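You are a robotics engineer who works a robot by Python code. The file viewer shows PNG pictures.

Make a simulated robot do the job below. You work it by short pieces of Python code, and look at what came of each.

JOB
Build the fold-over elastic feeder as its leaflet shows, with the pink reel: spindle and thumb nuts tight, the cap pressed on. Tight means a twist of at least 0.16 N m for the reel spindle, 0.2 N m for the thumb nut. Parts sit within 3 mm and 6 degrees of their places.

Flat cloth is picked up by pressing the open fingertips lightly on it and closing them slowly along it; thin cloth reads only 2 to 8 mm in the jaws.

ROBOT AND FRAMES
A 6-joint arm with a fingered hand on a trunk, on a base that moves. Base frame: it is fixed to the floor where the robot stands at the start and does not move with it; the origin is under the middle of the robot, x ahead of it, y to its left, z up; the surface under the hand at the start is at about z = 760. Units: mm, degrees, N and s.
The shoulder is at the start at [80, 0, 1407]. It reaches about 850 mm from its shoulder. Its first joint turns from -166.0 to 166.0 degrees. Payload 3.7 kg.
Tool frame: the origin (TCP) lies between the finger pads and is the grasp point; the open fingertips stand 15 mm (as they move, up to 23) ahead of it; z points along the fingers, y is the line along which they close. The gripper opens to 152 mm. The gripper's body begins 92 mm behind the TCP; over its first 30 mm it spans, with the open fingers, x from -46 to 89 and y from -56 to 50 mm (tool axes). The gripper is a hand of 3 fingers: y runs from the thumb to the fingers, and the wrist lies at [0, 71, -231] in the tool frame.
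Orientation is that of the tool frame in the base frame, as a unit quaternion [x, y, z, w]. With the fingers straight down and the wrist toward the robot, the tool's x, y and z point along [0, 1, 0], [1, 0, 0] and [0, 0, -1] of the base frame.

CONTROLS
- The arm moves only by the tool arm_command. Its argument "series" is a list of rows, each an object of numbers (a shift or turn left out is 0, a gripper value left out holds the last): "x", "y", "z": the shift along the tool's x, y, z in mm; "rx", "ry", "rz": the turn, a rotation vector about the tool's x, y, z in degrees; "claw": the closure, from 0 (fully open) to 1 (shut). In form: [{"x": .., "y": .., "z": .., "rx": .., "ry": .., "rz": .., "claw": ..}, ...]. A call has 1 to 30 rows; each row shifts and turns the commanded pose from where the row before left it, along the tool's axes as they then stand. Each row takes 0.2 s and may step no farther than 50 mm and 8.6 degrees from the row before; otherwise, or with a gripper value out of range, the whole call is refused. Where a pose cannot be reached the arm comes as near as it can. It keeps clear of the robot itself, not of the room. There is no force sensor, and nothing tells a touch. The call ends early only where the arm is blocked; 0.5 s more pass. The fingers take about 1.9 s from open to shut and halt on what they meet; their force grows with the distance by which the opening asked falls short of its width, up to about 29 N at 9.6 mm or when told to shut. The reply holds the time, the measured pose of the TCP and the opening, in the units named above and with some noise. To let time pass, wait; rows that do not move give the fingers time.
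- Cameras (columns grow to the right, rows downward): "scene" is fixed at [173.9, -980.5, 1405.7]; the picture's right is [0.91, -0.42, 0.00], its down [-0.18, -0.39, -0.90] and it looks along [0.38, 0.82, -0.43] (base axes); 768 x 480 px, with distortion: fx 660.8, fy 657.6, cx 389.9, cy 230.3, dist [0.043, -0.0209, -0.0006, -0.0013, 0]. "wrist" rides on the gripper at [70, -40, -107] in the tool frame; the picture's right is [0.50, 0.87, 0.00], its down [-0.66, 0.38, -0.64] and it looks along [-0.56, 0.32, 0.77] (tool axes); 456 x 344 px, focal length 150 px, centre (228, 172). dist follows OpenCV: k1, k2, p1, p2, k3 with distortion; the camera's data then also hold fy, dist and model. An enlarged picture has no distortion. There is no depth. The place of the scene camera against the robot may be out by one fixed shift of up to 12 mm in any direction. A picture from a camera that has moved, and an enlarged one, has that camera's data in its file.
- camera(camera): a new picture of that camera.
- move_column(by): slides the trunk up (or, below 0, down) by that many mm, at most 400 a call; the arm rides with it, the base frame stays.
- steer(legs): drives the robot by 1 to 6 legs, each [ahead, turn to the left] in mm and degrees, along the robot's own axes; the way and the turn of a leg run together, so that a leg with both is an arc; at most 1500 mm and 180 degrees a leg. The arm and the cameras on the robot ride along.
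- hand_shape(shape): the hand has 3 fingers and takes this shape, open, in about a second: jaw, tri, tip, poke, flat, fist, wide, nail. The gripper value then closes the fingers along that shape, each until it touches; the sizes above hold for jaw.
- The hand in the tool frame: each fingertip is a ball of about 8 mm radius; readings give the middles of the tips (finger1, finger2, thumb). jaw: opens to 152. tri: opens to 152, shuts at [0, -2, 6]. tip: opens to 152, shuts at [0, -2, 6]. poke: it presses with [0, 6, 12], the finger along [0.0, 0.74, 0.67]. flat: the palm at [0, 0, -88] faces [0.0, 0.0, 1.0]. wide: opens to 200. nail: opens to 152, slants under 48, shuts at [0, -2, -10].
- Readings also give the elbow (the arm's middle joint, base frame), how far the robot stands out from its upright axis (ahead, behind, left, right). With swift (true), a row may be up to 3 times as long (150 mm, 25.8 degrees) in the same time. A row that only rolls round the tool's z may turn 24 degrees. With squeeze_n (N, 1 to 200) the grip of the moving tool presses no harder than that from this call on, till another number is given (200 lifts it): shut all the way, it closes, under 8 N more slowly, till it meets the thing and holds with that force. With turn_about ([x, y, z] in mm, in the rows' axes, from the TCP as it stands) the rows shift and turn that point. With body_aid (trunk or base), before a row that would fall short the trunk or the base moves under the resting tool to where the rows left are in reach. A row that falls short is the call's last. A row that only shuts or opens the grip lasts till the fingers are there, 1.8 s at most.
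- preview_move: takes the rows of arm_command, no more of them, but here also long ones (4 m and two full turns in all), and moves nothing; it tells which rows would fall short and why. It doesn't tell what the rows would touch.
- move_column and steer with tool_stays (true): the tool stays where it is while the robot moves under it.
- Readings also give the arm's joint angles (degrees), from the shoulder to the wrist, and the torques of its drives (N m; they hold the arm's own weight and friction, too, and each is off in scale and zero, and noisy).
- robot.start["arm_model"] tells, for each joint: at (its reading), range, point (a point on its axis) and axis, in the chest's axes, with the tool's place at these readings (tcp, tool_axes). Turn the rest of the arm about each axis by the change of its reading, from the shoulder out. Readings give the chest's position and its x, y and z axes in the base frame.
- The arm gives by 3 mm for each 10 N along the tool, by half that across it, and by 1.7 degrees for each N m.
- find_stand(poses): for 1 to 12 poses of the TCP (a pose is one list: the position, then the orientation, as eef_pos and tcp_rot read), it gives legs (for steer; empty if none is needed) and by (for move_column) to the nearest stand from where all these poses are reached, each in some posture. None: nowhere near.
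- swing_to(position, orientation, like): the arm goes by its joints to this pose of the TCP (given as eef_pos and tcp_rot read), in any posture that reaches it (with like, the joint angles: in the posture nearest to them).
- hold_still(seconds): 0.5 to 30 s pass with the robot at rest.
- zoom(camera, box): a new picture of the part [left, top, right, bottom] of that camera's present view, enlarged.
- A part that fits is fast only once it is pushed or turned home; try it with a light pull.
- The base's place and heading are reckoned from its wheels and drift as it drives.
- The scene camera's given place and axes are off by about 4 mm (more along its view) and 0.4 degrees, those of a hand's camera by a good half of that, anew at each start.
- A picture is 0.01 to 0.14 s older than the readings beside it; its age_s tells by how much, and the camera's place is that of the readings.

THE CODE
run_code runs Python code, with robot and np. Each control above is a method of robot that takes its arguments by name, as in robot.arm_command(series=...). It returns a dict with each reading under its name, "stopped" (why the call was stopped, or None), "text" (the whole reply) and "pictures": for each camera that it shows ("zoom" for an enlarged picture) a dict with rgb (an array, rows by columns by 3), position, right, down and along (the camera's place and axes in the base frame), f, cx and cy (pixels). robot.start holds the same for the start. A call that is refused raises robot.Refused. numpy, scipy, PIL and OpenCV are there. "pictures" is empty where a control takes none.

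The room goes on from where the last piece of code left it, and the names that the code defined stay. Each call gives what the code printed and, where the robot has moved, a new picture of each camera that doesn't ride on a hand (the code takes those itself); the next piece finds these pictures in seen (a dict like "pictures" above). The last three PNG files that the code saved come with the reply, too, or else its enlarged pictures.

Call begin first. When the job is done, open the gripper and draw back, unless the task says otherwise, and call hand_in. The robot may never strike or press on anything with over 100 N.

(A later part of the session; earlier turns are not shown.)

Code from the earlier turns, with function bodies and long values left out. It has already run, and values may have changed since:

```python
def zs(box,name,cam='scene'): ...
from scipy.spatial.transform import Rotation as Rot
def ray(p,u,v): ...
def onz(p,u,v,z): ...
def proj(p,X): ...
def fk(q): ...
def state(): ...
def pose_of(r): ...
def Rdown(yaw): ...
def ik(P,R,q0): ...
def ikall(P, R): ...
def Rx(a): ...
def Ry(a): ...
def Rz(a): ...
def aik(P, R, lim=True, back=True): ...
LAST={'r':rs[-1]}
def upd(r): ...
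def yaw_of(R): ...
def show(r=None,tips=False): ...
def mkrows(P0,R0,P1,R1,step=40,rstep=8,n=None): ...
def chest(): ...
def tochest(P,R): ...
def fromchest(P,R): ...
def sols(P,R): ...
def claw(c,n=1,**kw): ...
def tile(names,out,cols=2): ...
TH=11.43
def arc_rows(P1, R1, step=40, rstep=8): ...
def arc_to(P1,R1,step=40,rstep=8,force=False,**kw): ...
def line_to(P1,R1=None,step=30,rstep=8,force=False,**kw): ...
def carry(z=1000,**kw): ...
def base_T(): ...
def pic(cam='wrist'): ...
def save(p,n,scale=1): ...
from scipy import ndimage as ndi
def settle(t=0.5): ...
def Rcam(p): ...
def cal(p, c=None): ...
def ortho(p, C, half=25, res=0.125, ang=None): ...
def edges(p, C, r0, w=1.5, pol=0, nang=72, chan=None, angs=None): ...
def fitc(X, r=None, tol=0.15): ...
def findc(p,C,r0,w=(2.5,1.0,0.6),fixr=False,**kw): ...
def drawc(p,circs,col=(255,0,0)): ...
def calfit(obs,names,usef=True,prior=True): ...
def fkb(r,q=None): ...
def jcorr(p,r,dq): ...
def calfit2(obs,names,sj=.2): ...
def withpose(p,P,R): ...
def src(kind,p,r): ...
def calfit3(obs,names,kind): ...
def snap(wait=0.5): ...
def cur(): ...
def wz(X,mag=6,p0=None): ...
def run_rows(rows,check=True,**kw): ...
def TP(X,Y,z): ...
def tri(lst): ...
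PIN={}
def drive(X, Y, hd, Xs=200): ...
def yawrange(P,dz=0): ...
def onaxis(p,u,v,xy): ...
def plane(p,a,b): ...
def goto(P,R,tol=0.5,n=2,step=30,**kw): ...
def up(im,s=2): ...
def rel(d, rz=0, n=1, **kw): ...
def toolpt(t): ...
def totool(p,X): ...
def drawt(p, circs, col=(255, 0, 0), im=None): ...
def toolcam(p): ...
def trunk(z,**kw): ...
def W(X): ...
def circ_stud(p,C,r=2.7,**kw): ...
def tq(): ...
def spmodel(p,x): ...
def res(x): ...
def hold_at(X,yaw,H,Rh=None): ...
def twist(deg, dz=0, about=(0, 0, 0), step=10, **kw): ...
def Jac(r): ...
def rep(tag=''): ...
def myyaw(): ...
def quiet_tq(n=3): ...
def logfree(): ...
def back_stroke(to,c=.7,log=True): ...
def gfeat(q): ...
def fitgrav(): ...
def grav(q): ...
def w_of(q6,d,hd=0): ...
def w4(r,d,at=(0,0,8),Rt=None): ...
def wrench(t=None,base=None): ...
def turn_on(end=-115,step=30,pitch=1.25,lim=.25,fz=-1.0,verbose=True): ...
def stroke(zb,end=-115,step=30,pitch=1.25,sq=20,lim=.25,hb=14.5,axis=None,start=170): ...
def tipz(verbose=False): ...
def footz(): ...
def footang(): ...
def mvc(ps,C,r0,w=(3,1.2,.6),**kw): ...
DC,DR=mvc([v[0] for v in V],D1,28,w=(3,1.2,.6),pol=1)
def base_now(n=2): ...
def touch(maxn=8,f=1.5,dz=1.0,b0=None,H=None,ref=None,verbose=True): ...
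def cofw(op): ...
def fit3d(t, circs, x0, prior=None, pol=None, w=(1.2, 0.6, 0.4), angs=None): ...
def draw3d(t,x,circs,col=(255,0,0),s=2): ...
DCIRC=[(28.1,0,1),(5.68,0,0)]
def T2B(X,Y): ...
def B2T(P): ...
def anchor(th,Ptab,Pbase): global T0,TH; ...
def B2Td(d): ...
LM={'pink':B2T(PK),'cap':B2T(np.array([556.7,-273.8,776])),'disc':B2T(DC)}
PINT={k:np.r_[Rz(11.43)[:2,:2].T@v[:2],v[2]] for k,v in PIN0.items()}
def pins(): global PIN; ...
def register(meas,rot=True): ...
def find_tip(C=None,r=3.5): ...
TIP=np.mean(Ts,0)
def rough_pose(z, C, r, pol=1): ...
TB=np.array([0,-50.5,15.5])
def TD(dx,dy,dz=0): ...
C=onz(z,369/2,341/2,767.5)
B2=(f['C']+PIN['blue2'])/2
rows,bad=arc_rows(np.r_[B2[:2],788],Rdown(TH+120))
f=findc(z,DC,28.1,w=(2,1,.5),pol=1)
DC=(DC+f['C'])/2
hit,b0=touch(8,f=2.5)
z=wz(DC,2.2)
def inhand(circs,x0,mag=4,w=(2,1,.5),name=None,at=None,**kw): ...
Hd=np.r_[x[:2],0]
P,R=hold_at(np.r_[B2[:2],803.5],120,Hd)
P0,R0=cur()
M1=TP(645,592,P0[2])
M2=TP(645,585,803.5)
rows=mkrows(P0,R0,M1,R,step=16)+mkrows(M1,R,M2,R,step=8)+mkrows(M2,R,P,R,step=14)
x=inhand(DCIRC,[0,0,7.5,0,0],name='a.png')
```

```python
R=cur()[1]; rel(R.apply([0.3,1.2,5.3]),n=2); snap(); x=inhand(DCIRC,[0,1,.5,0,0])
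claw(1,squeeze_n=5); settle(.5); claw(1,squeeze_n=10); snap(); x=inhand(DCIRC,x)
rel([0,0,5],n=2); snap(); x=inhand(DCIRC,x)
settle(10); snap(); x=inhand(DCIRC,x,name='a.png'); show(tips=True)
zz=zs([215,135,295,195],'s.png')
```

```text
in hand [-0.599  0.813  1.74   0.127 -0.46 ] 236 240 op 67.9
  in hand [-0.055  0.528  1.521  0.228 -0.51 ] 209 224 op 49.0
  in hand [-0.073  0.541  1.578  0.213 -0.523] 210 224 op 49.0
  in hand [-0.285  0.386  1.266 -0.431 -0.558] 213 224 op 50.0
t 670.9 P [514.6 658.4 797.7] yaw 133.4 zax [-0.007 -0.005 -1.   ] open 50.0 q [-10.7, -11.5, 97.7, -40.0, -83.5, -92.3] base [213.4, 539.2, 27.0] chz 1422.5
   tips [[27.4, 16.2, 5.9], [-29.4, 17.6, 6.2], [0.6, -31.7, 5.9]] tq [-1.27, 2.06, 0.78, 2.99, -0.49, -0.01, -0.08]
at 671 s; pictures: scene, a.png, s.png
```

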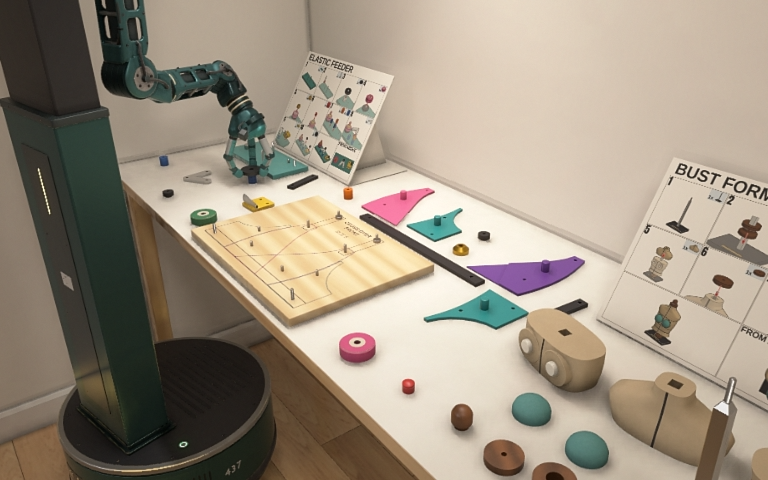

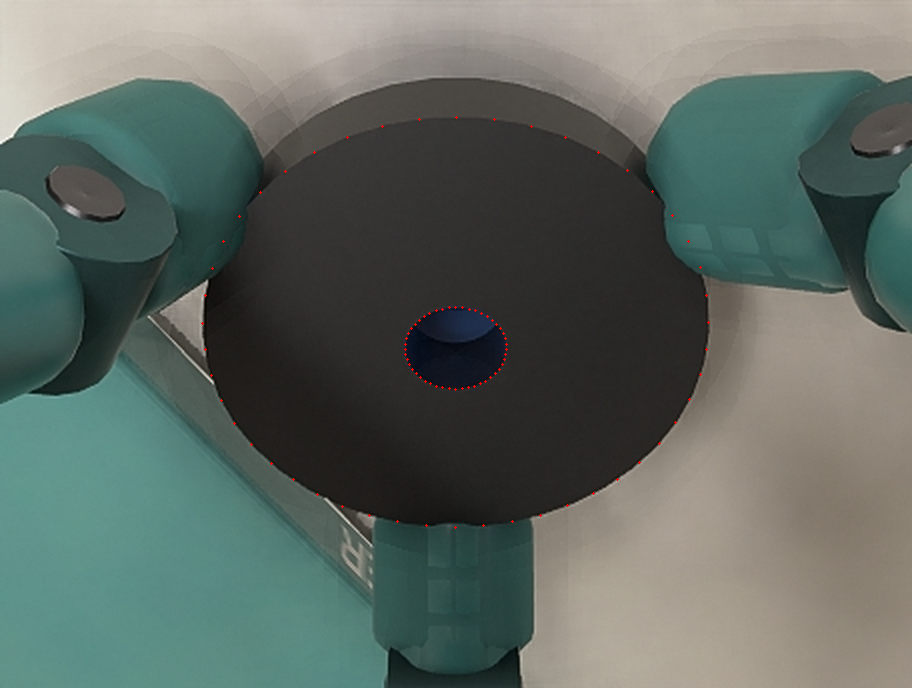

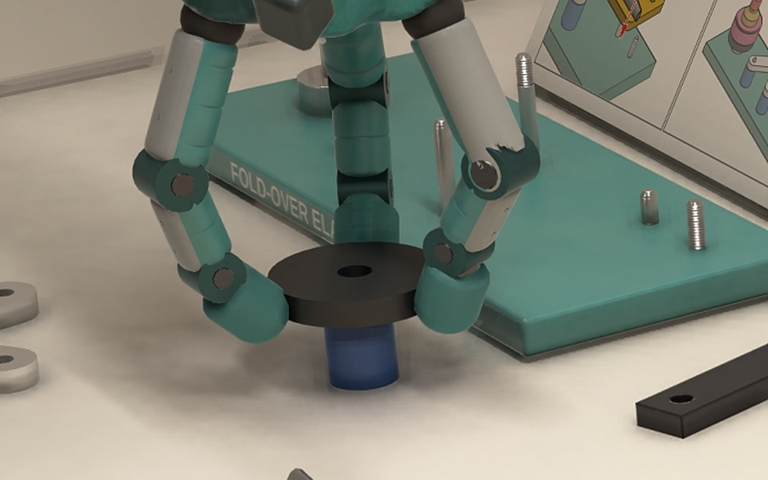

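```python
def tiltm(x): return Rot.from_rotvec(np.radians([x[3],x[4],0])).as_matrix()
rel([0,0,75],n=5); snap(0)
b=PINT['tip']; arc_to(TP(b[0],b[1]+28,890),TH+150,step=25,rstep=6); snap()
C,im=find_tip(TIP); TIP=(TIP*2+C)/3
x=inhand(DCIRC,x); Rh=tiltm(x); H=x[:3]+Rh@[0,0,8]
goto(*hold_at(TIP+[0,0,12],150,H,Rh),step=15,n=2)
goto(*hold_at(TIP+[0,0,3],150,H,Rh),step=5,n=2)
x=inhand(DCIRC,x,name='a.png'); Rh=tiltm(x); H=x[:3]+Rh@[0,0,8]; print(toolpt(H)-TIP)
b0=base_now(1)
hit,_=touch(6,f=1.5,dz=2,b0=b0,H=H,ref=TIP)
x2=inhand(DCIRC,x,name='b.png')
```

```text
tip [-0.158  0.097  0.   ] r 3.55 40
  in hand [-0.2    0.275  1.333 -0.406 -0.835] 167 197 op 49.5
goto err [-0.567 -0.109 -0.287] 0.52 deg
goto err [ 0.759 -0.481  0.433] 0.32 deg
  in hand [-0.245  0.34   1.466 -0.195 -0.461] 159 195 op 49.2
[ 0.714 -0.443  3.301]
   down 0 [0.657 0.271 0.429] [ 0.003 -0.063 -0.137  0.032]
   down 1 [ 0.518  0.077 -1.568] [ 0.045 -0.018 -0.277  0.03 ]
   down 2 [ 0.095  0.124 -2.893] [ 0.044 -0.041 -0.067  0.036]
   down 3 [ 0.501  0.625 -5.121] [ 0.001 -0.049  0.039  0.033]
   down 4 [ 0.29  -0.139 -6.824] [-0.08  -0.041  0.052  0.03 ]
   down 5 [ 0.859  0.192 -9.389] [-0.042 -0.03   0.361  0.033]
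  in hand [-0.084  0.42   1.301 -0.174 -0.461] 186 195 op 49.8
at 689 s; pictures: scene, a.png, b.png
```

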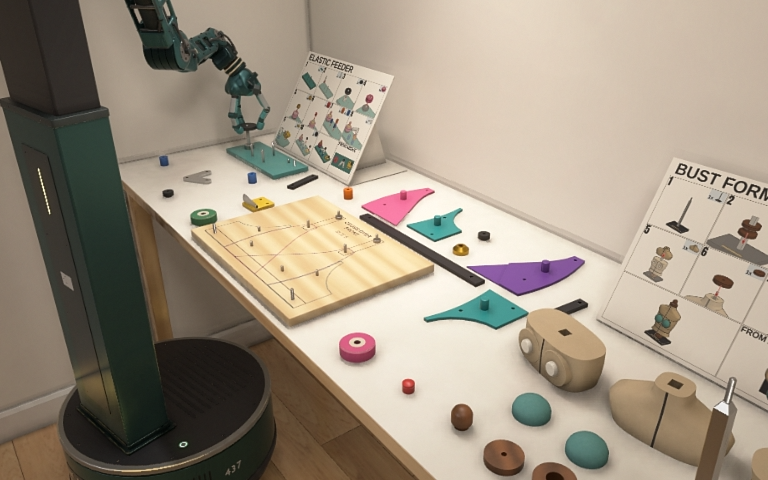

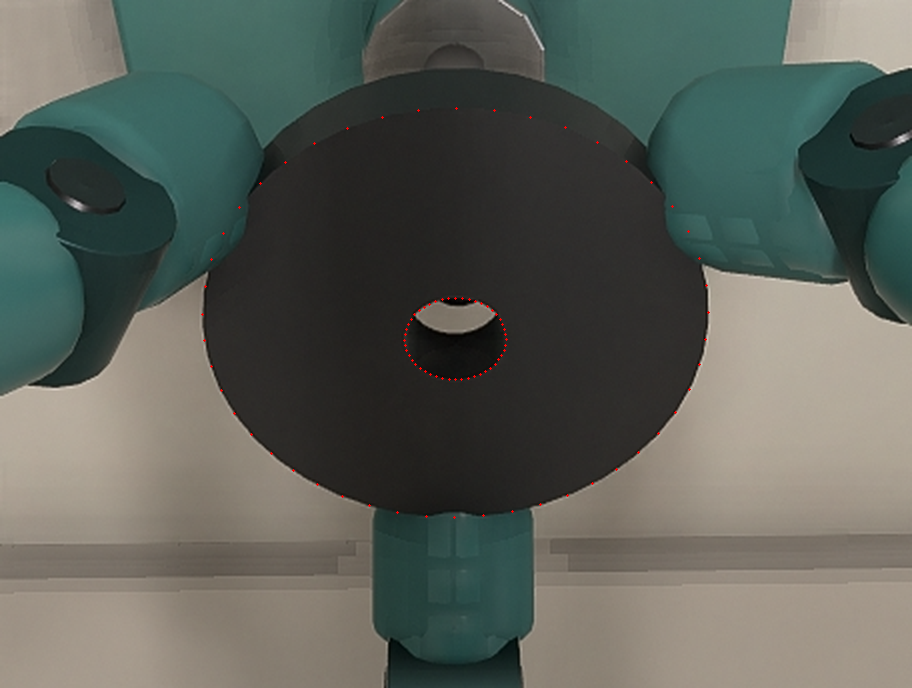

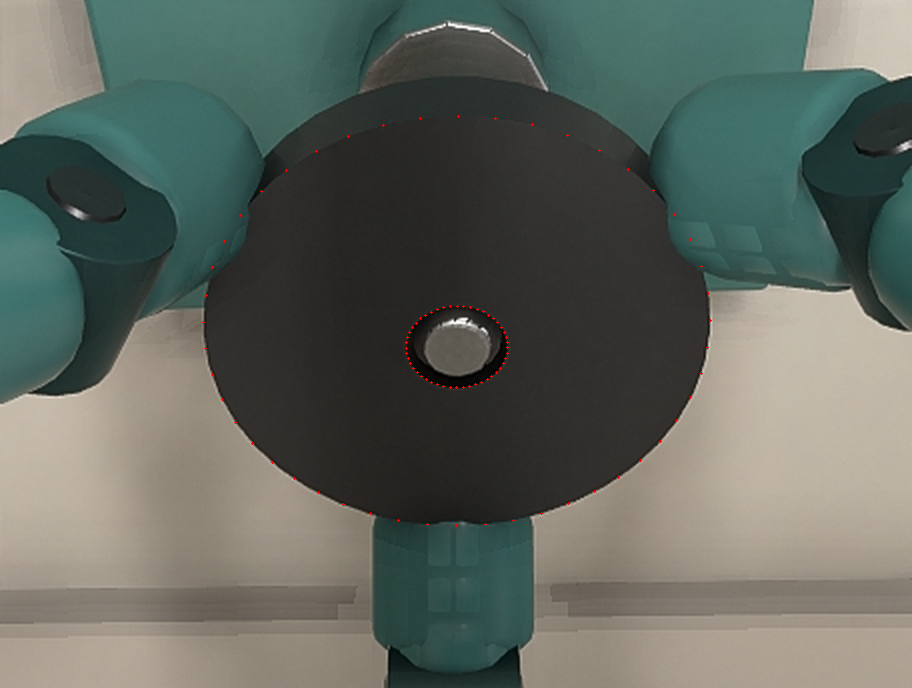

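```python
def slide(H,axis,zend,b0,step=6,f=2.5,fine=3.0):
    # lower tool point H along a vertical axis to zend, stopping on contact
    while True:
        z=toolpt(H)[2]; d=min(step,z-zend-fine)
        if d<0.8: break
        w=wrench(tq()-b0); lat=-np.clip(w[:2]*.3,-.8,.8)*(np.abs(w[:2])>1.2)
        rel([lat[0],lat[1],-d],n=2); snap(); w=wrench(tq()-b0); print('   slide',toolpt(H)-np.r_[axis[:2],zend],w)
        if w[2]<-f: print('   blocked early'); return False
    hit,_=touch(8,f=1.5,b0=b0,H=H,ref=np.r_[axis[:2],zend]); return hit
ok=slide(H,TIP,787.3,b0); print(ok)
if ok:
    claw(cofw(70)); snap(); x2=inhand(DCIRC,x,name='a.png'); print(toolpt(x2[:3])-TIP)
    rel([0,0,80],n=6); snap(); zz=zs([205,115,285,175],'s.png')
```

```text
slide [ 1.048  0.034 42.806] [-0.068 -0.05   0.139  0.03 ]
   slide [ 1.46   0.891 36.738] [-0.191 -0.077  0.111  0.023]
   slide [ 0.74   0.205 30.103] [-0.109 -0.041  0.235  0.042]
   slide [-0.019 -0.504 24.074] [ 0.098 -0.003 -0.268  0.029]
   slide [ 0.16  -0.87  18.737] [ 0.032 -0.045 -0.321  0.023]
   slide [ 0.734 -0.707 13.217] [ 0.13  -0.126 -0.31   0.03 ]
   slide [ 0.541 -1.2    6.199] [ 0.016 -0.077 -0.211  0.045]
   slide [ 0.58  -0.571  2.282] [-0.219 -0.091  0.519  0.023]
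   down 0 [ 0.545 -0.641  2.246] [-0.069 -0.041  0.003  0.022]
   down 1 [ 0.28  -0.645  1.121] [ 0.08  -0.112 -0.028  0.028]
   down 2 [ 0.478 -0.821  0.241] [ 0.029 -0.024 -1.387  0.028]
   down 3 [ 0.55  -0.626  0.05 ] [-0.231  0.158 -1.965  0.014]
True
  in hand [ 0.045  0.392  0.142 -0.365 -0.731] 146 192 op 70.0
[  0.696  -1.633 -49.034]
at 709 s; pictures: scene, a.png, s.png
```

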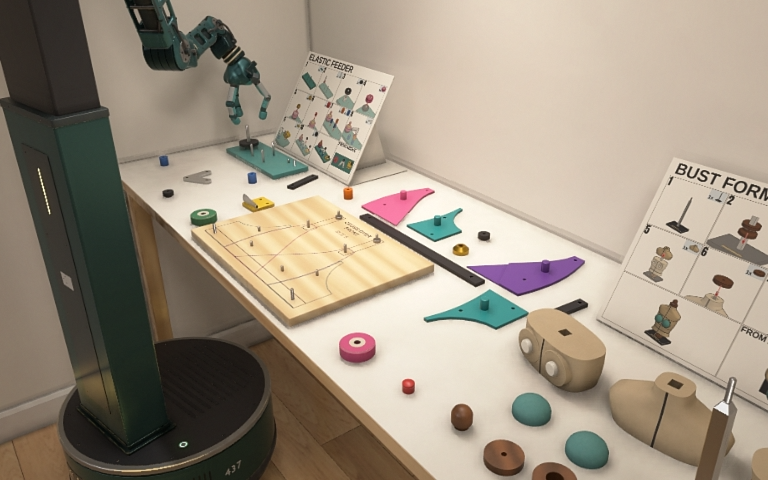

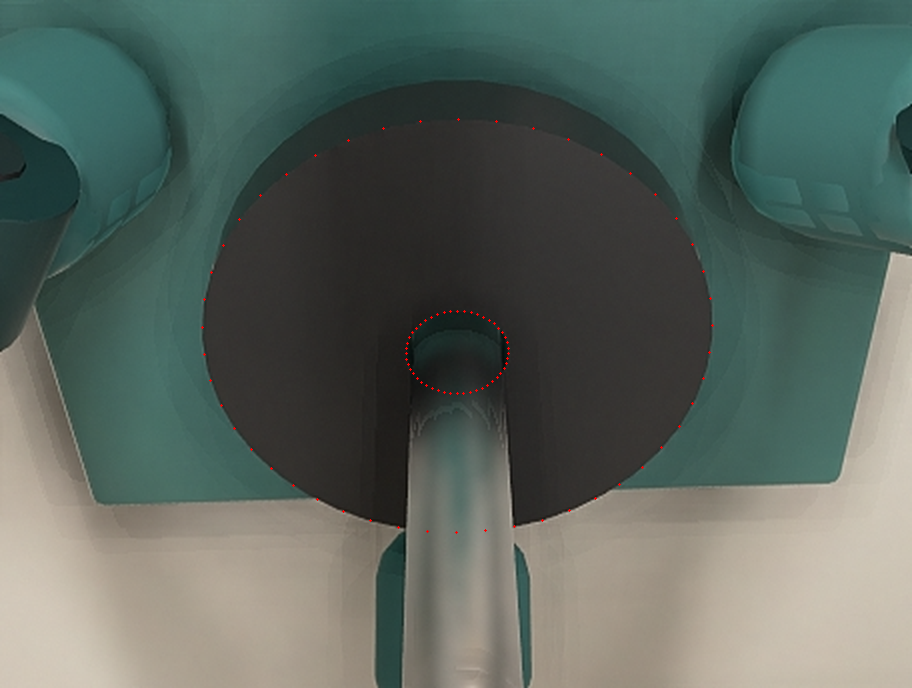

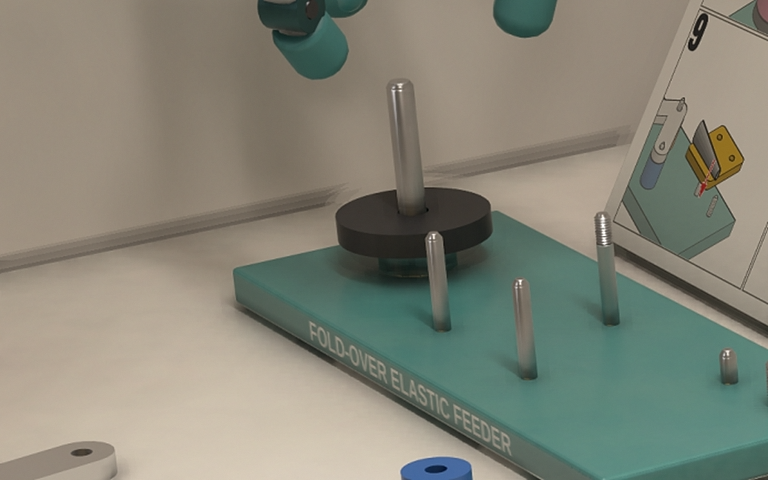

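```python
arc_to(TP(640,600,930),TH+140); trunk(1465); carry(z=985)
drive(110,-250,0,Xs=170)
a=zs([325,68,389,108],'a.png'); b_=zs([283,92,347,132],'b.png'); c=zs([300,135,364,175],'c.png'); d=zs([272,120,336,160],'d.png')
tile([a['rgb'],b_['rgb'],d['rgb'],c['rgb']],'e.png')
arc_to(TP(450,-250,890),TH+125); claw(.35); p0=snap(); save(up(p0['rgb']),'a.png')
import os
for n in 'bcd': os.remove(n+'.png')
```

```text
base [ 101.799 -259.519    0.296]
at 730 s; pictures: scene, e.png, a.png
```

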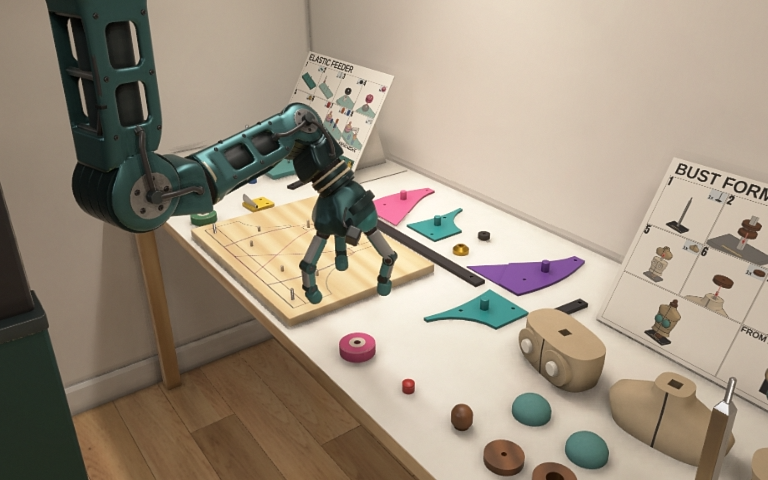

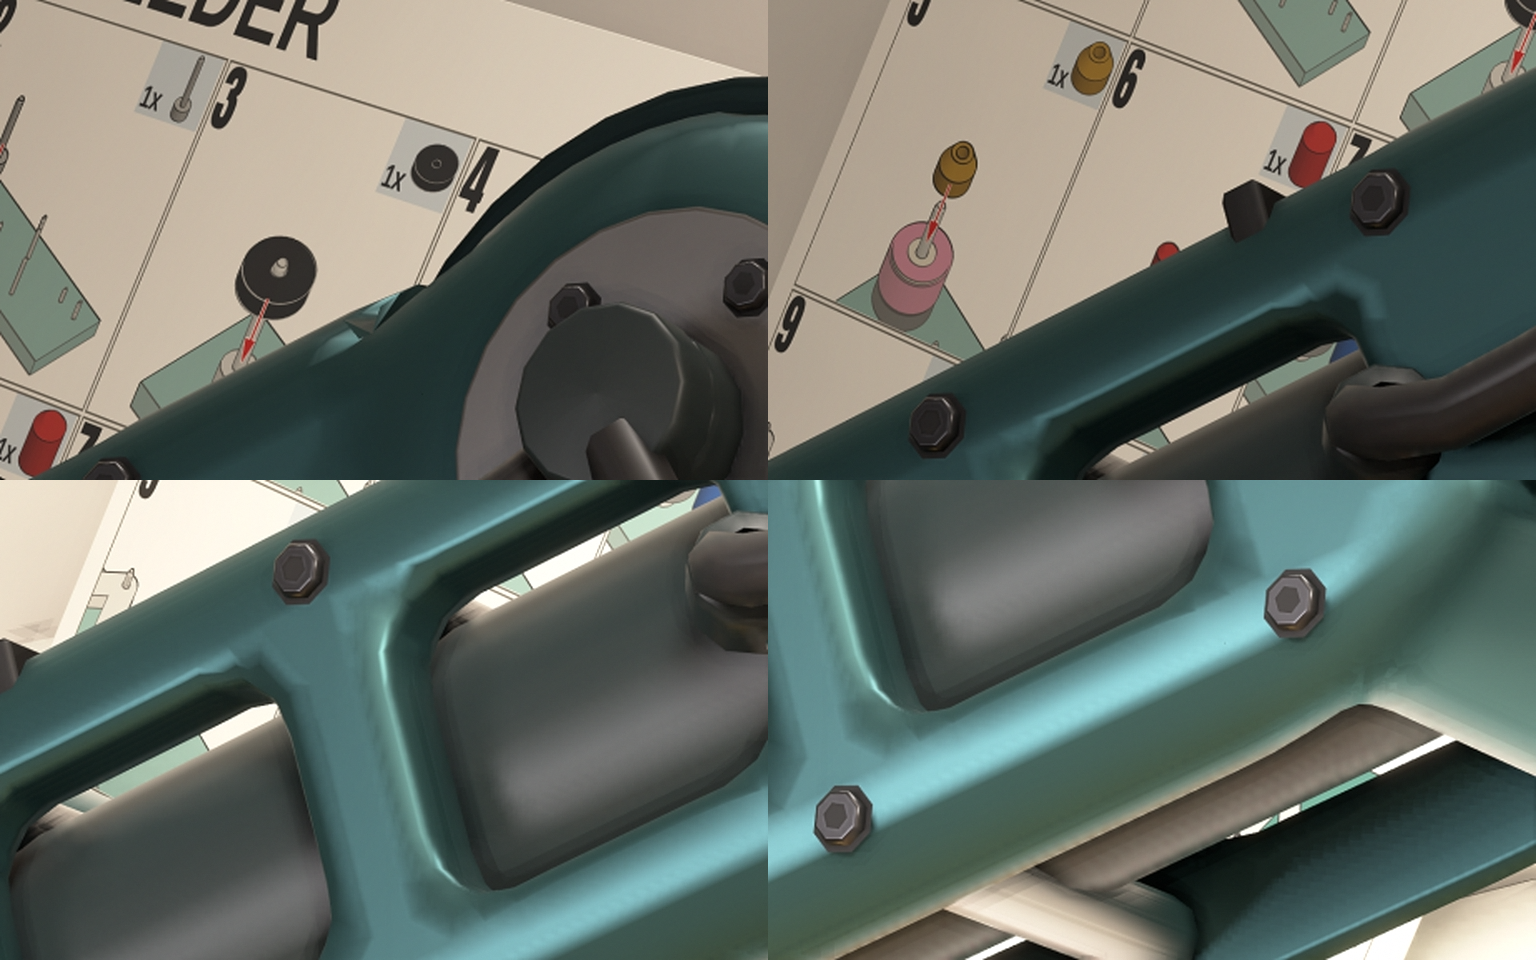

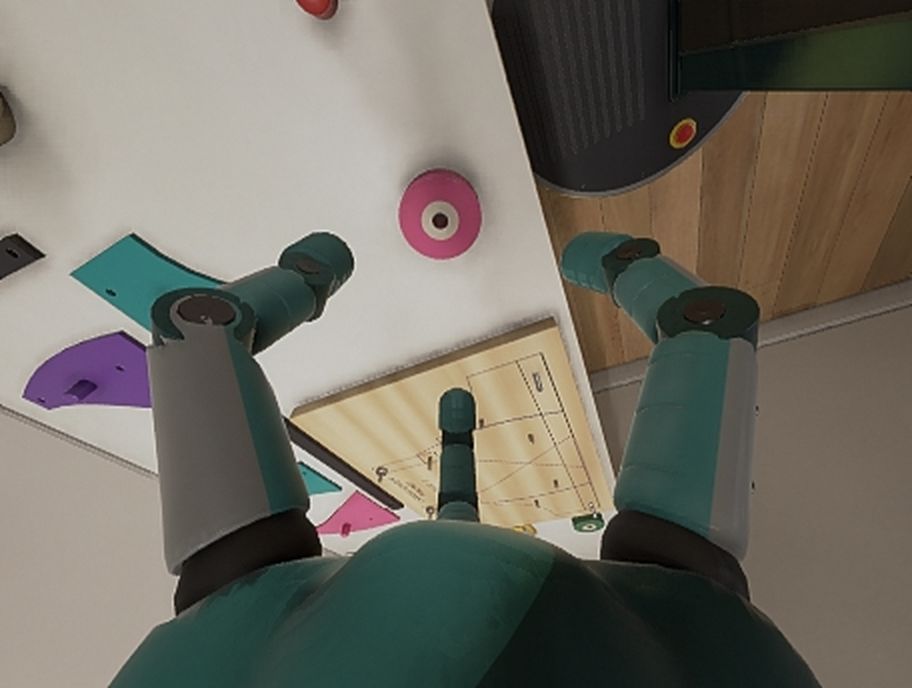

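```python
def anchor_edge(p,a,b,Ptab,Pbase):
    e1,e2=onz(p,*a,759.7),onz(p,*b,759.7); d=e2-e1
    if B2Td(d)[1]<0: d=-d
    th=np.degrees(np.arctan2(d[1],d[0]))-90; dist=(Pbase-e1)@Rz(th)[:,0]; print('dist from edge',dist,'expected',Ptab[0]-380)
    anchor(th,Ptab,Pbase)
C=onz(p0,220,110,779); z=wz(C,5); f=findc(z,C,5.65,w=(2,1,.5),pol=1,fixr=True); print(B2T(f['C']),f['r'],f['n']); PK=f['C']
anchor_edge(p0,(487/2,0),(562/2,280/2),LM['pink'],PK)
claw(cofw(72)); arc_to(np.r_[PK[:2],830],TH+125); trunk(1420,tool_stays=True)
goto(np.r_[PK[:2],810],TH+125)
PCIRC=[(5.65,0,1),(13.1,0,-1)]
z2=wz(PK,5); PK,r_=mvc([z,z2],PK,13.1,w=(1.5,.6),pol=-1)
f=findc(z2,PK,13.1,w=(1,.5),pol=-1); PK=f['C']
goto(np.r_[PK[:2],779],TH+125,step=12); hit,b0=touch(7,f=1.2)
rel([0,0,1]); claw(1,squeeze_n=5); settle(.5); claw(1,squeeze_n=12); snap()
rel([0,0,6],n=2); snap(); x=inhand(PCIRC,[0,0,-3.5,0,0],mag=4)
settle(8); snap(); x=inhand(PCIRC,x,mag=4,name='a.png')
```

```text
[ 455.226 -265.367  779.   ] 5.631977860348721 72
dist from edge 69.39985464618402 expected 73.39103603797503
TH 14.195736702377602 T0 [ 20.132 -28.848] base [  99.986 -241.135    0.104]
goto err [ 0.925  0.243 -0.32 ] 0.17 deg
  circle [ 520.449 -158.638  780.336] T [ 453.21  -248.521  780.336] r [12.945 12.955] n [np.int64(72), np.int64(72)] e [0.037 0.037]
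goto err [ 0.266  0.083 -0.125] 0.58 deg
   down 0 [ 520.495 -159.388  777.995] [-0.071  0.073  0.513 -0.012]
   down 1 [ 521.192 -157.799  776.566] [ 0.257  0.035 -0.181 -0.027]
   down 2 [ 520.715 -158.501  776.349] [ 0.459 -0.533 -1.695 -0.005]
  in hand [ 0.513  0.009 -3.615 -0.89   0.112] 232 232 op 51.8
  in hand [ 0.518  0.148 -3.591 -0.487  0.284] 237 237 op 51.5
at 756 s; pictures: scene, a.png
```

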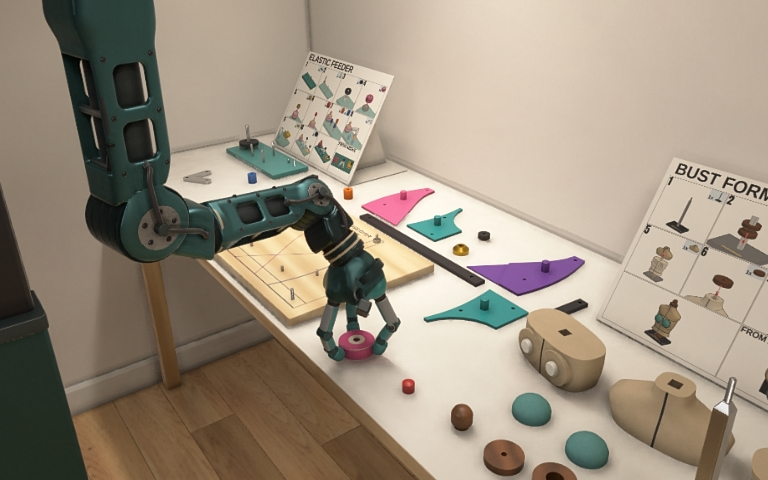

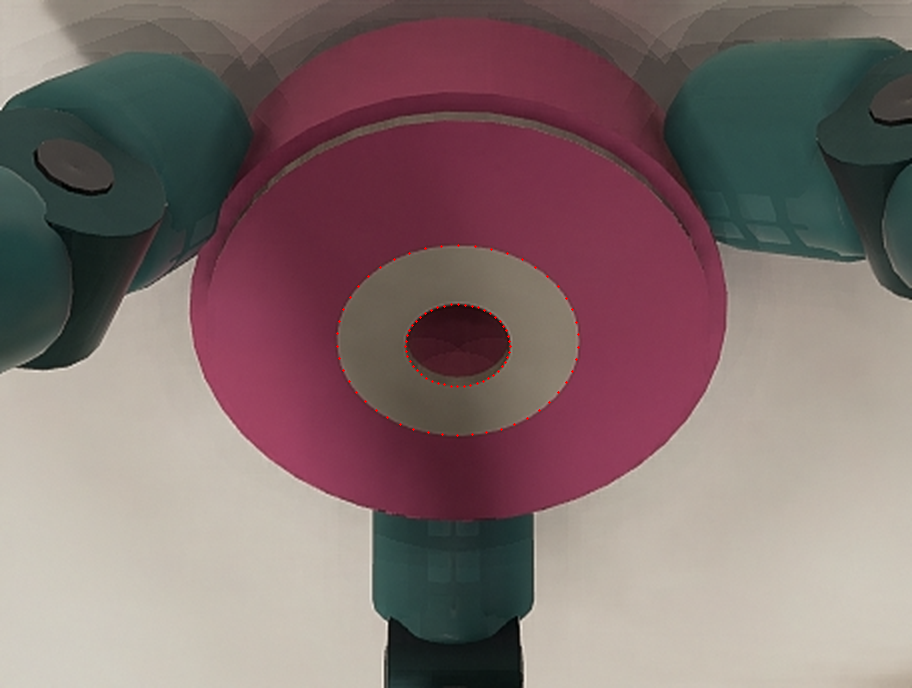

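```python
def blob(p,test,near,rad=60):
    im=p['rgb'].astype(float); m=test(im[...,0],im[...,1],im[...,2]); m=ndi.binary_opening(m)
    lab,n=ndi.label(m); u0,v0=proj(p,near)[0]; best=None
    for k in range(1,n+1):
        vv,uu=np.nonzero(lab==k)
        if len(uu)<25: continue
        d=np.hypot(uu.mean()-u0,vv.mean()-v0)
        if d<rad and (best is None or d<best[0]): best=(d,uu.mean()+.5,vv.mean()+.5)
    return best[1:]
isblue=lambda r,g,b:(b>r*1.35)&(b>g*1.2)&(b>60)
def to_feeder(X=345,Y=505,hd=15):
    drive(X,Y,hd,Xs=170); pins()
    arc_to(TP(680,615,900),TH+150,step=25,rstep=5); p0=snap()
    C=onz(p0,*blob(p0,isblue,PIN['blue2']),783)
    z=wz(C,6); f=findc(z,np.r_[C[:2],783.6],11.35,w=(3,1,.5)); f=findc(z,f['C'],3.63,w=(1,.5),pol=1,fixr=True); m={'blue2':f['C']}; print(f['r'],f['n']); ims=[drawc(z,[(f['C'],3.63)])]
    register(m)
    z=wz(PIN['V1'],6); f=findc(z,PIN['V1'],3.63,w=(2.9,2,1,.5),pol=1,fixr=True); m['V1']=f['C']; print(f['r'],f['n']); ims.append(drawc(z,[(f['C'],3.63)]))
    register(m); return m,ims
rel([0,0,60],n=4); trunk(1465); carry(z=985,step=25,rstep=5)
m,ims=to_feeder()
x=inhand(PCIRC,x)
b=PINT['tip']; arc_to(TP(b[0],b[1]+35,895),TH+150,step=25,rstep=6); snap(); C,im=find_tip(); ims.append(im); tile(ims,'a.png',3)
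```

```text
base [349.553 506.905  19.904]
3.6637241835390446 70
TH 14.195736702377602 T0 [ 22.604 -12.067] base [343.041 491.242  19.904]
res [0. 0.]
3.6655692953262444 71
TH 14.247343269346992 T0 [ 23.069 -12.458] base [343.129 491.426  19.853]
res [-0.142  0.054  0.142 -0.054]
  in hand [ 0.152  0.07  -3.821 -0.656  0.764] 240 240 op 51.9
  tip [-0.237 -0.527  0.   ] r 3.59 35
at 782 s; pictures: scene, a.png
```

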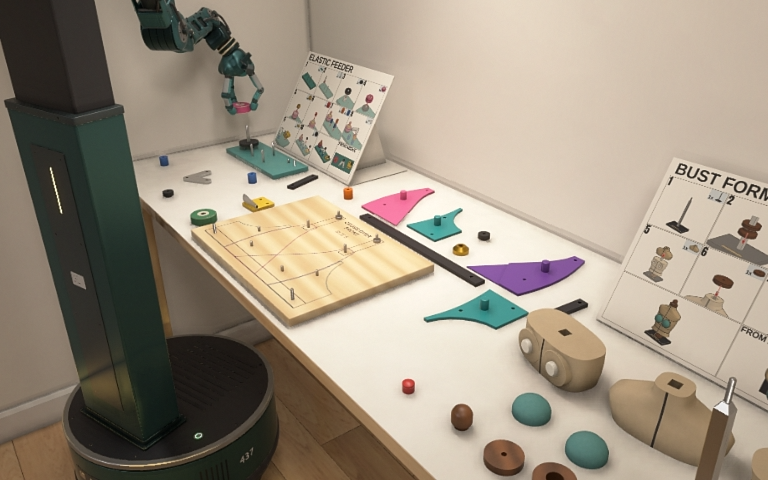

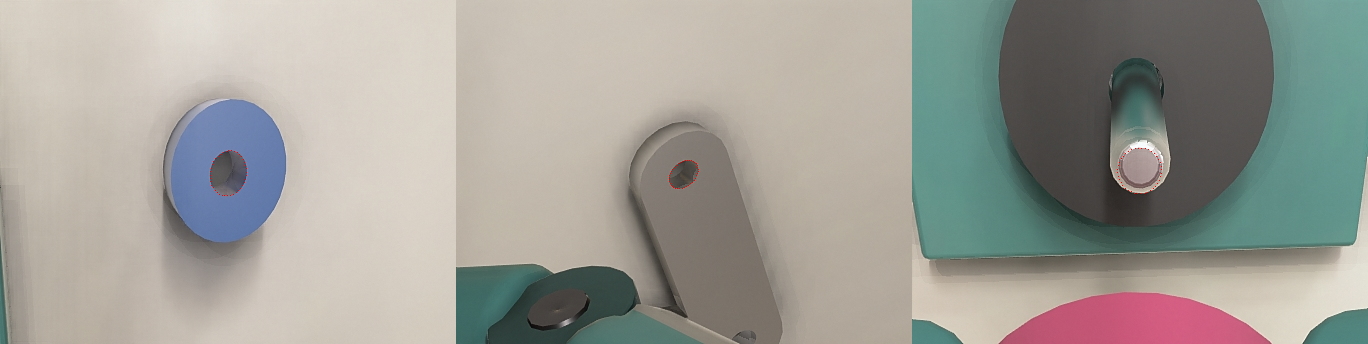

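```python
Ts=[C]
for d,yaw in (([20,25,895],125),([0,25,897],150)):
    arc_to(TP(b[0]+d[0],b[1]+d[1],d[2]),TH+yaw,step=20,rstep=5); snap(); C,im=find_tip(); Ts.append(C)
TIP=np.mean(Ts,0)
x=inhand(PCIRC,x); xs=x.copy(); xs[3:]*=.5; Rh=tiltm(xs); H=x[:3]+Rh@[0,0,20]
goto(*hold_at(TIP+[0,0,12],150,H,Rh),step=15,n=2)
goto(*hold_at(TIP+[0,0,3],150,H,Rh),step=5,n=3,tol=.6)
b0=base_now(1)
hit,_=touch(6,f=1.5,dz=2,b0=b0,H=H,ref=TIP)
if not hit:
    ok=slide(H,TIP,795.4,b0); print(ok)
    if ok:
        claw(cofw(72)); snap(); x2=inhand(PCIRC,x,name='a.png'); print(toolpt(x2[:3])-TIP)
        rel([0,0,70],n=6); snap(); zz=zs([205,115,285,175],'s.png')
```

```text
tip [-0.082 -0.545  0.   ] r 3.59 41
  tip [-0.129  0.087  0.   ] r 3.53 42
  in hand [ 0.333  0.214 -3.69  -0.172  0.381] 240 240 op 51.8
goto err [ 1.887 -0.489  0.341] 0.34 deg
goto err [ 0.748 -1.184  0.437] 0.35 deg
   down 0 [ 1.358 -0.674  2.018] [-0.05  -0.045  0.104 -0.008]
   down 1 [ 0.82  -0.44  -1.218] [-0.024  0.009 -0.016 -0.04 ]
   down 2 [ 1.174 -0.275 -3.458] [-0.039  0.031  0.041 -0.023]
   down 3 [ 0.951 -0.237 -4.653] [ 0.014  0.004 -0.305 -0.013]
   down 4 [ 0.755 -0.221 -6.271] [-0.035 -0.016  0.113 -0.004]
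   down 5 [ 0.512 -0.285 -8.325] [-0.055  0.011  0.271 -0.026]
   slide [ 0.66  -0.709 34.697] [-0.065  0.036 -0.104 -0.012]
   slide [ 0.476  0.178 30.191] [ 0.428  0.366 -0.318 -0.017]
   slide [ 0.864  0.287 22.849] [ 0.223  0.056  0.449 -0.022]
   slide [ 0.409 -0.319 17.029] [ 0.016  0.018 -0.09  -0.007]
   slide [ 0.732 -0.174 10.921] [-0.127 -0.02   0.082  0.002]
   slide [ 0.494 -0.353  4.268] [-0.002 -0.038 -0.017 -0.018]
   slide [1.227 0.346 3.643] [-0.009  0.013 -0.445  0.002]
   down 0 [1.079 0.194 1.977] [ 0.177  0.077 -0.376 -0.011]
   down 1 [ 0.526 -0.229  1.324] [ 0.013 -0.032  0.034 -0.018]
   down 2 [-0.339  0.352  1.273] [-0.217  0.228 -0.294 -0.033]
   down 3 [-0.548  0.327  0.746] [-0.321  0.168 -1.789 -0.008]
True
  in hand [ 0.557  0.204 -4.533 -0.178  0.253] 178 182 op 71.8
[ -0.103  -0.032 -28.568]
at 820 s; pictures: scene, a.png, s.png
```

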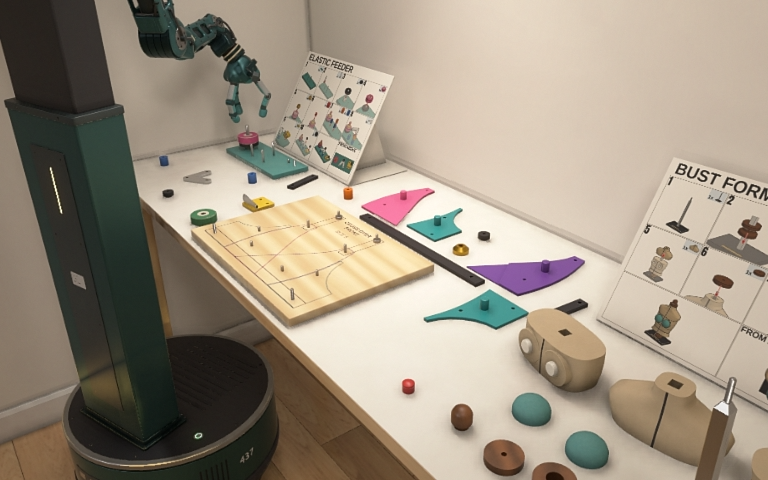

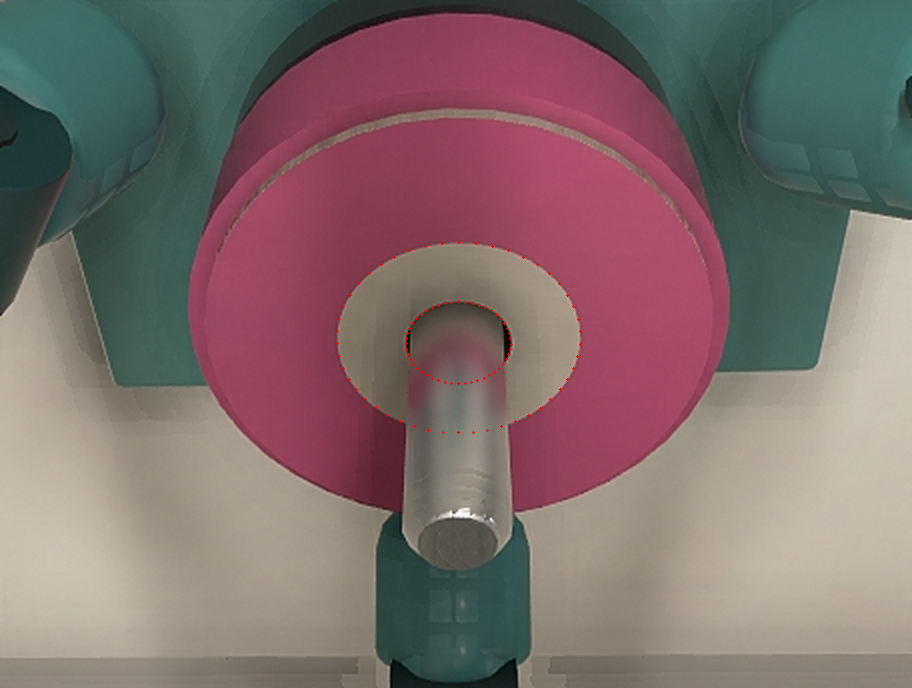

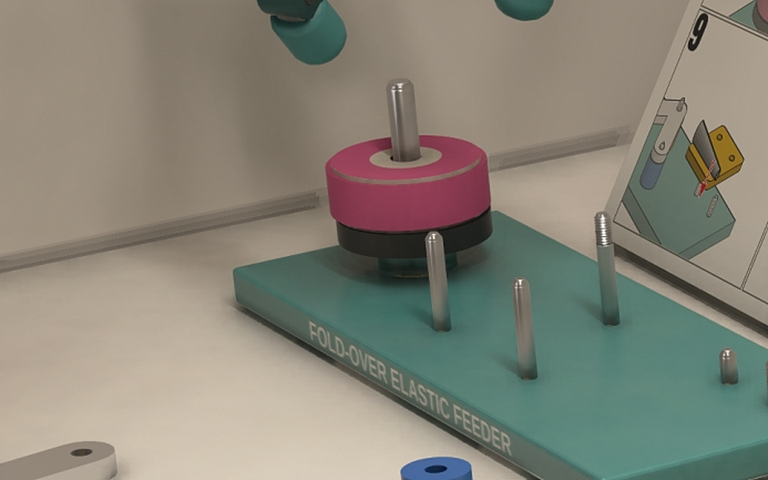

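```python
arc_to(TP(640,600,930),TH+140); trunk(1465); carry(z=985)
drive(355,-90,0,Xs=170)
claw(.4); arc_to(TP(800,-85,880),TH+120); p0=snap(); save(up(p0['rgb']),'a.png')
zz=zs([440,215,510,265],'s.png')
```

```text
base [355.398 -88.841  -0.747]
at 842 s; pictures: scene, a.png, s.png
```

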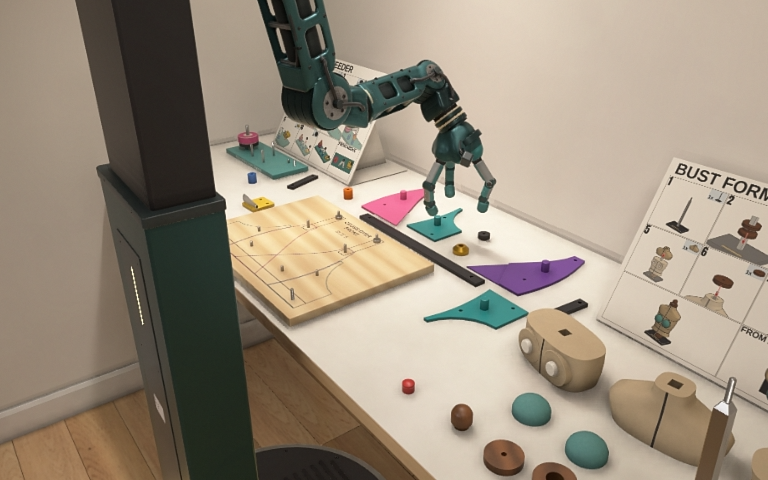

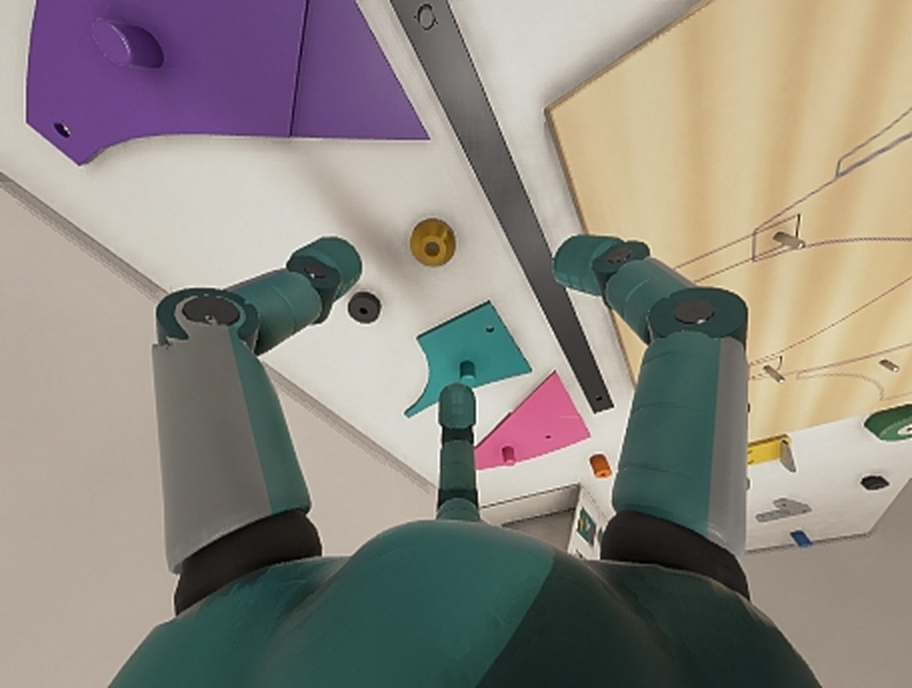

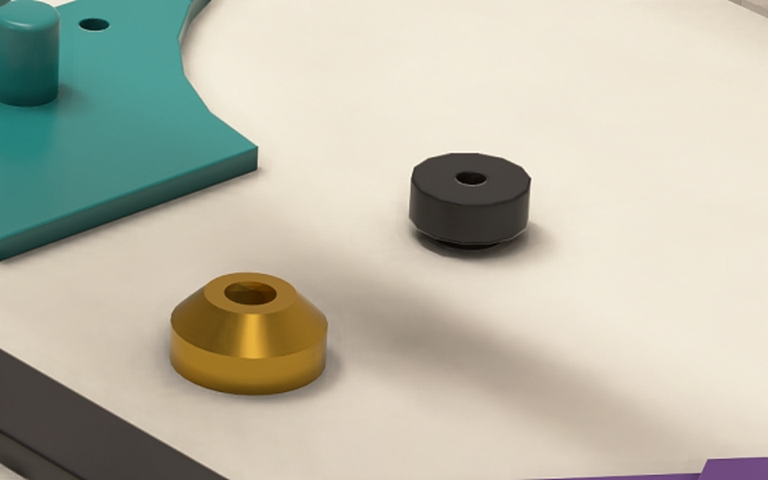

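```python
C=onz(p0,432/2,247/2,777); zA=wz(C,6); NUT2=onz(p0,363/2,310/2,774); zN=wz(NUT2,6)
b=B2T(C); print('brass',b,'nut2',B2T(NUT2))
for n,uv,z in (('purple tip',(430,139),763),('purple e',(290,135),763),('bar a',(462,180),765),('bar b',(500,262),765),('bar c',(430,105),765),('teal a',(489,301),765),('teal b',(417,337),765)):
    d=B2T(onz(p0,uv[0]/2,uv[1]/2,z))-b; print(n,d[:2],'r %.0f az %.0f'%(np.hypot(*d[:2]),np.degrees(np.arctan2(d[1],d[0]))))
arc_to(TP(b[0],b[1],850),TH+140); trunk(1400,tool_stays=True)
arc_to(TP(b[0]+5,b[1]+10,825),TH+160); snap(); zB=wz(C,6); zNB=wz(NUT2,6)
arc_to(TP(b[0]+10,b[1],820),TH+80); snap(); zC=wz(C,6); zNC=wz(NUT2,6)
upd(robot.hand_shape(shape='nail')); claw(cofw(45)); snap(); show(tips=True)
zz=zs([420,190,510,265],'s.png')
tile([zA['rgb'],zB['rgb'],zC['rgb'],zN['rgb'],zNB['rgb'],zNC['rgb']],'a.png',3)
```

```text
brass [818.043 -89.258 777.   ] nut2 [898.465 -71.446 774.   ]
purple tip [-32.091 -53.668] r 63 az -121
purple e [ 40.888 -97.847] r 106 az -67
bar a [-38.358 -24.52 ] r 46 az -147
bar b [-36.246  40.292] r 54 az 132
bar c [-41.155 -67.39 ] r 79 az -121
teal a [-13.344  68.029] r 69 az 101
teal b [62.542 69.879] r 94 az 48
t 853.0 P [847.3 104.5 819.6] yaw 94.2 zax [ 0.004  0.002 -1.   ] open 46.7 q [-10.6, 19.8, 68.7, -38.1, -101.2, -73.5] base [389.5, -11.1, 13.5] chz 1400.7
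   tips [[26.6, 14.9, -8.9], [-26.6, 15.8, -10.7], [0.2, -30.7, -9.3]] tq [-1.28, 9.91, 0.79, 2.86, -0.46, -0.17, -0.06]
at 853 s; pictures: scene, s.png, a.png
```

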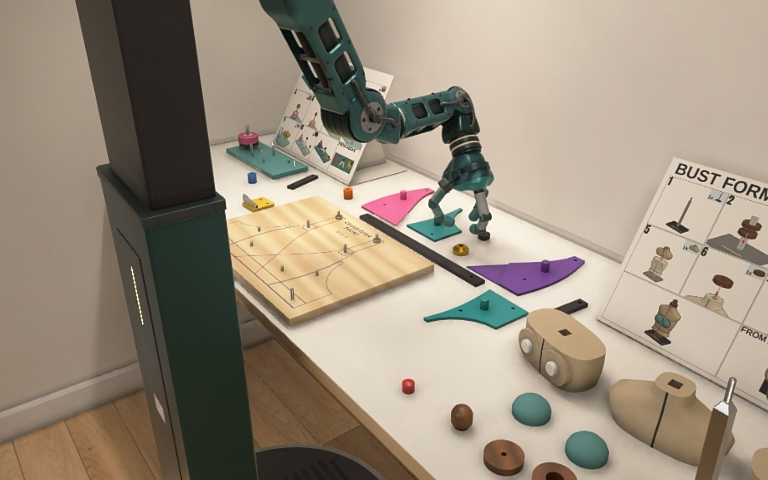

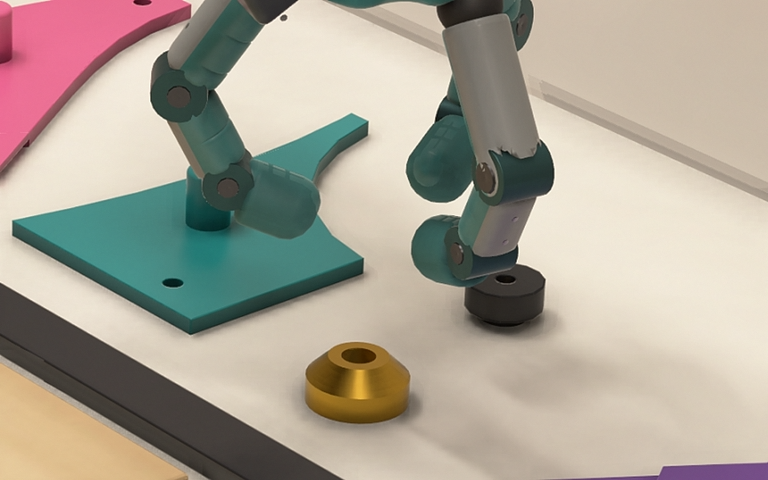

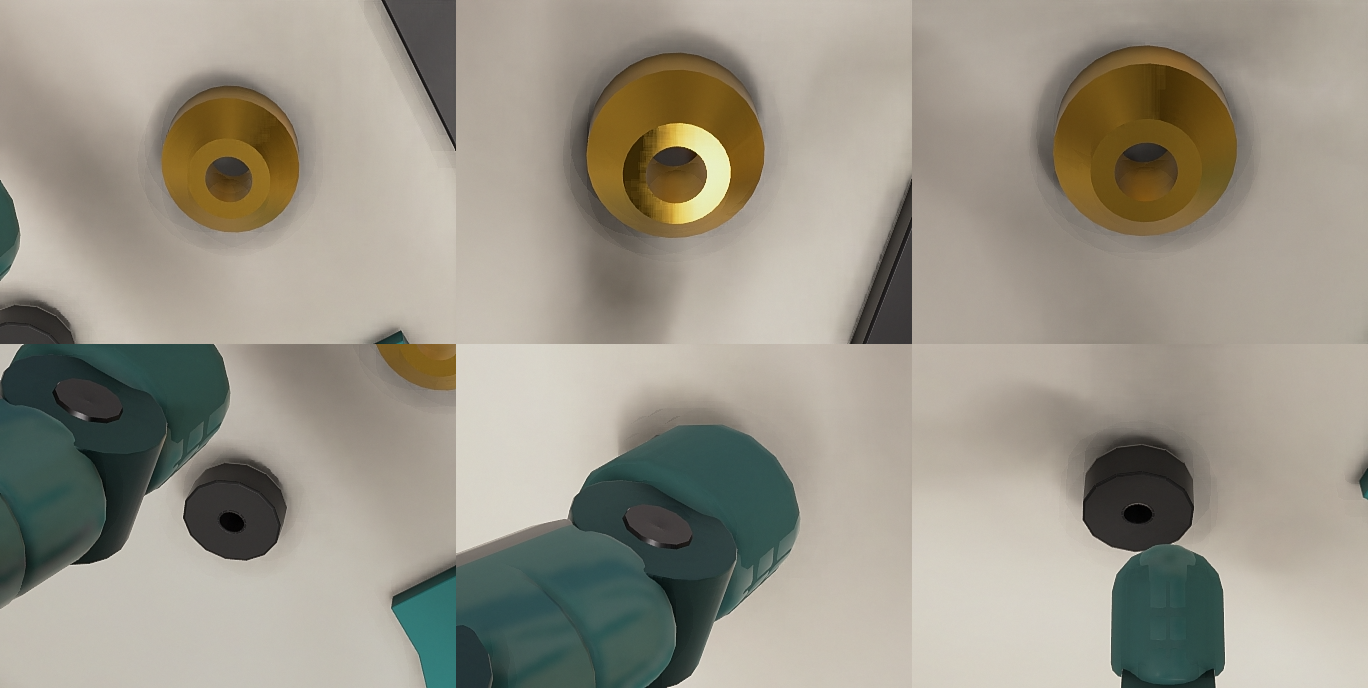

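```python
ps=[zA,zB,zC]
C=tri([(zA,228,179),(zB,220,174),(zC,233,172)])[0]; print(C)
BH,BHr=mvc(ps,C,5.65,w=(1,.5))
BT,BTr=mvc(ps,BH,10,w=(1.2,.6))
BS,BSr=mvc(ps,np.r_[BH[:2],769],17,w=(1.5,.6))
N2,N2r=mvc([zN,zNC],tri([(zN,232,177),(zNC,225,169)])[0],3,w=(1,.5),pol=1)
N2o,N2R=mvc([zN,zNC],N2,13,w=(1.5,.6),pol=1)
tile([drawc(p,[(BH,BHr),(BT,BTr),(BS,BSr),(np.r_[BS[:2],759.7],BSr)]) for p in ps],'a.png',3)
print(yawrange(np.r_[BH[:2],760]),yawrange(np.r_[BH[:2],800]))
```

```text
[838.497 104.103 775.614]
  circle [838.353 104.256 775.904] T [818.932 -87.524 775.904] r [5.647 5.664 5.664] n [np.int64(72), np.int64(68), np.int64(72)] e [0.424 0.108 0.527]
  circle [838.321 104.215 775.96 ] T [818.891 -87.556 775.96 ] r [9.951 9.984 9.945] n [np.int64(70), np.int64(71), np.int64(71)] e [0.441 0.085 0.519]
  circle [838.349 104.241 768.963] T [818.925 -87.538 768.963] r [16.888 16.941 16.905] n [np.int64(72), np.int64(70), np.int64(72)] e [0.425 0.115 0.537]
  circle [911.677 140.047 773.986] T [898.81  -70.879 773.986] r [3.314 3.316] n [np.int64(72), np.int64(71)] e [0.391 0.391]
  circle [911.649 140.057 773.576] T [898.785 -70.863 773.576] r [13.373 13.428] n [np.int64(52), np.int64(42)] e [0.385 0.385]
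[(-175, -25), (25, 175)] [(-170, -40), (40, 175)]
at 853 s; pictures: a.png
```

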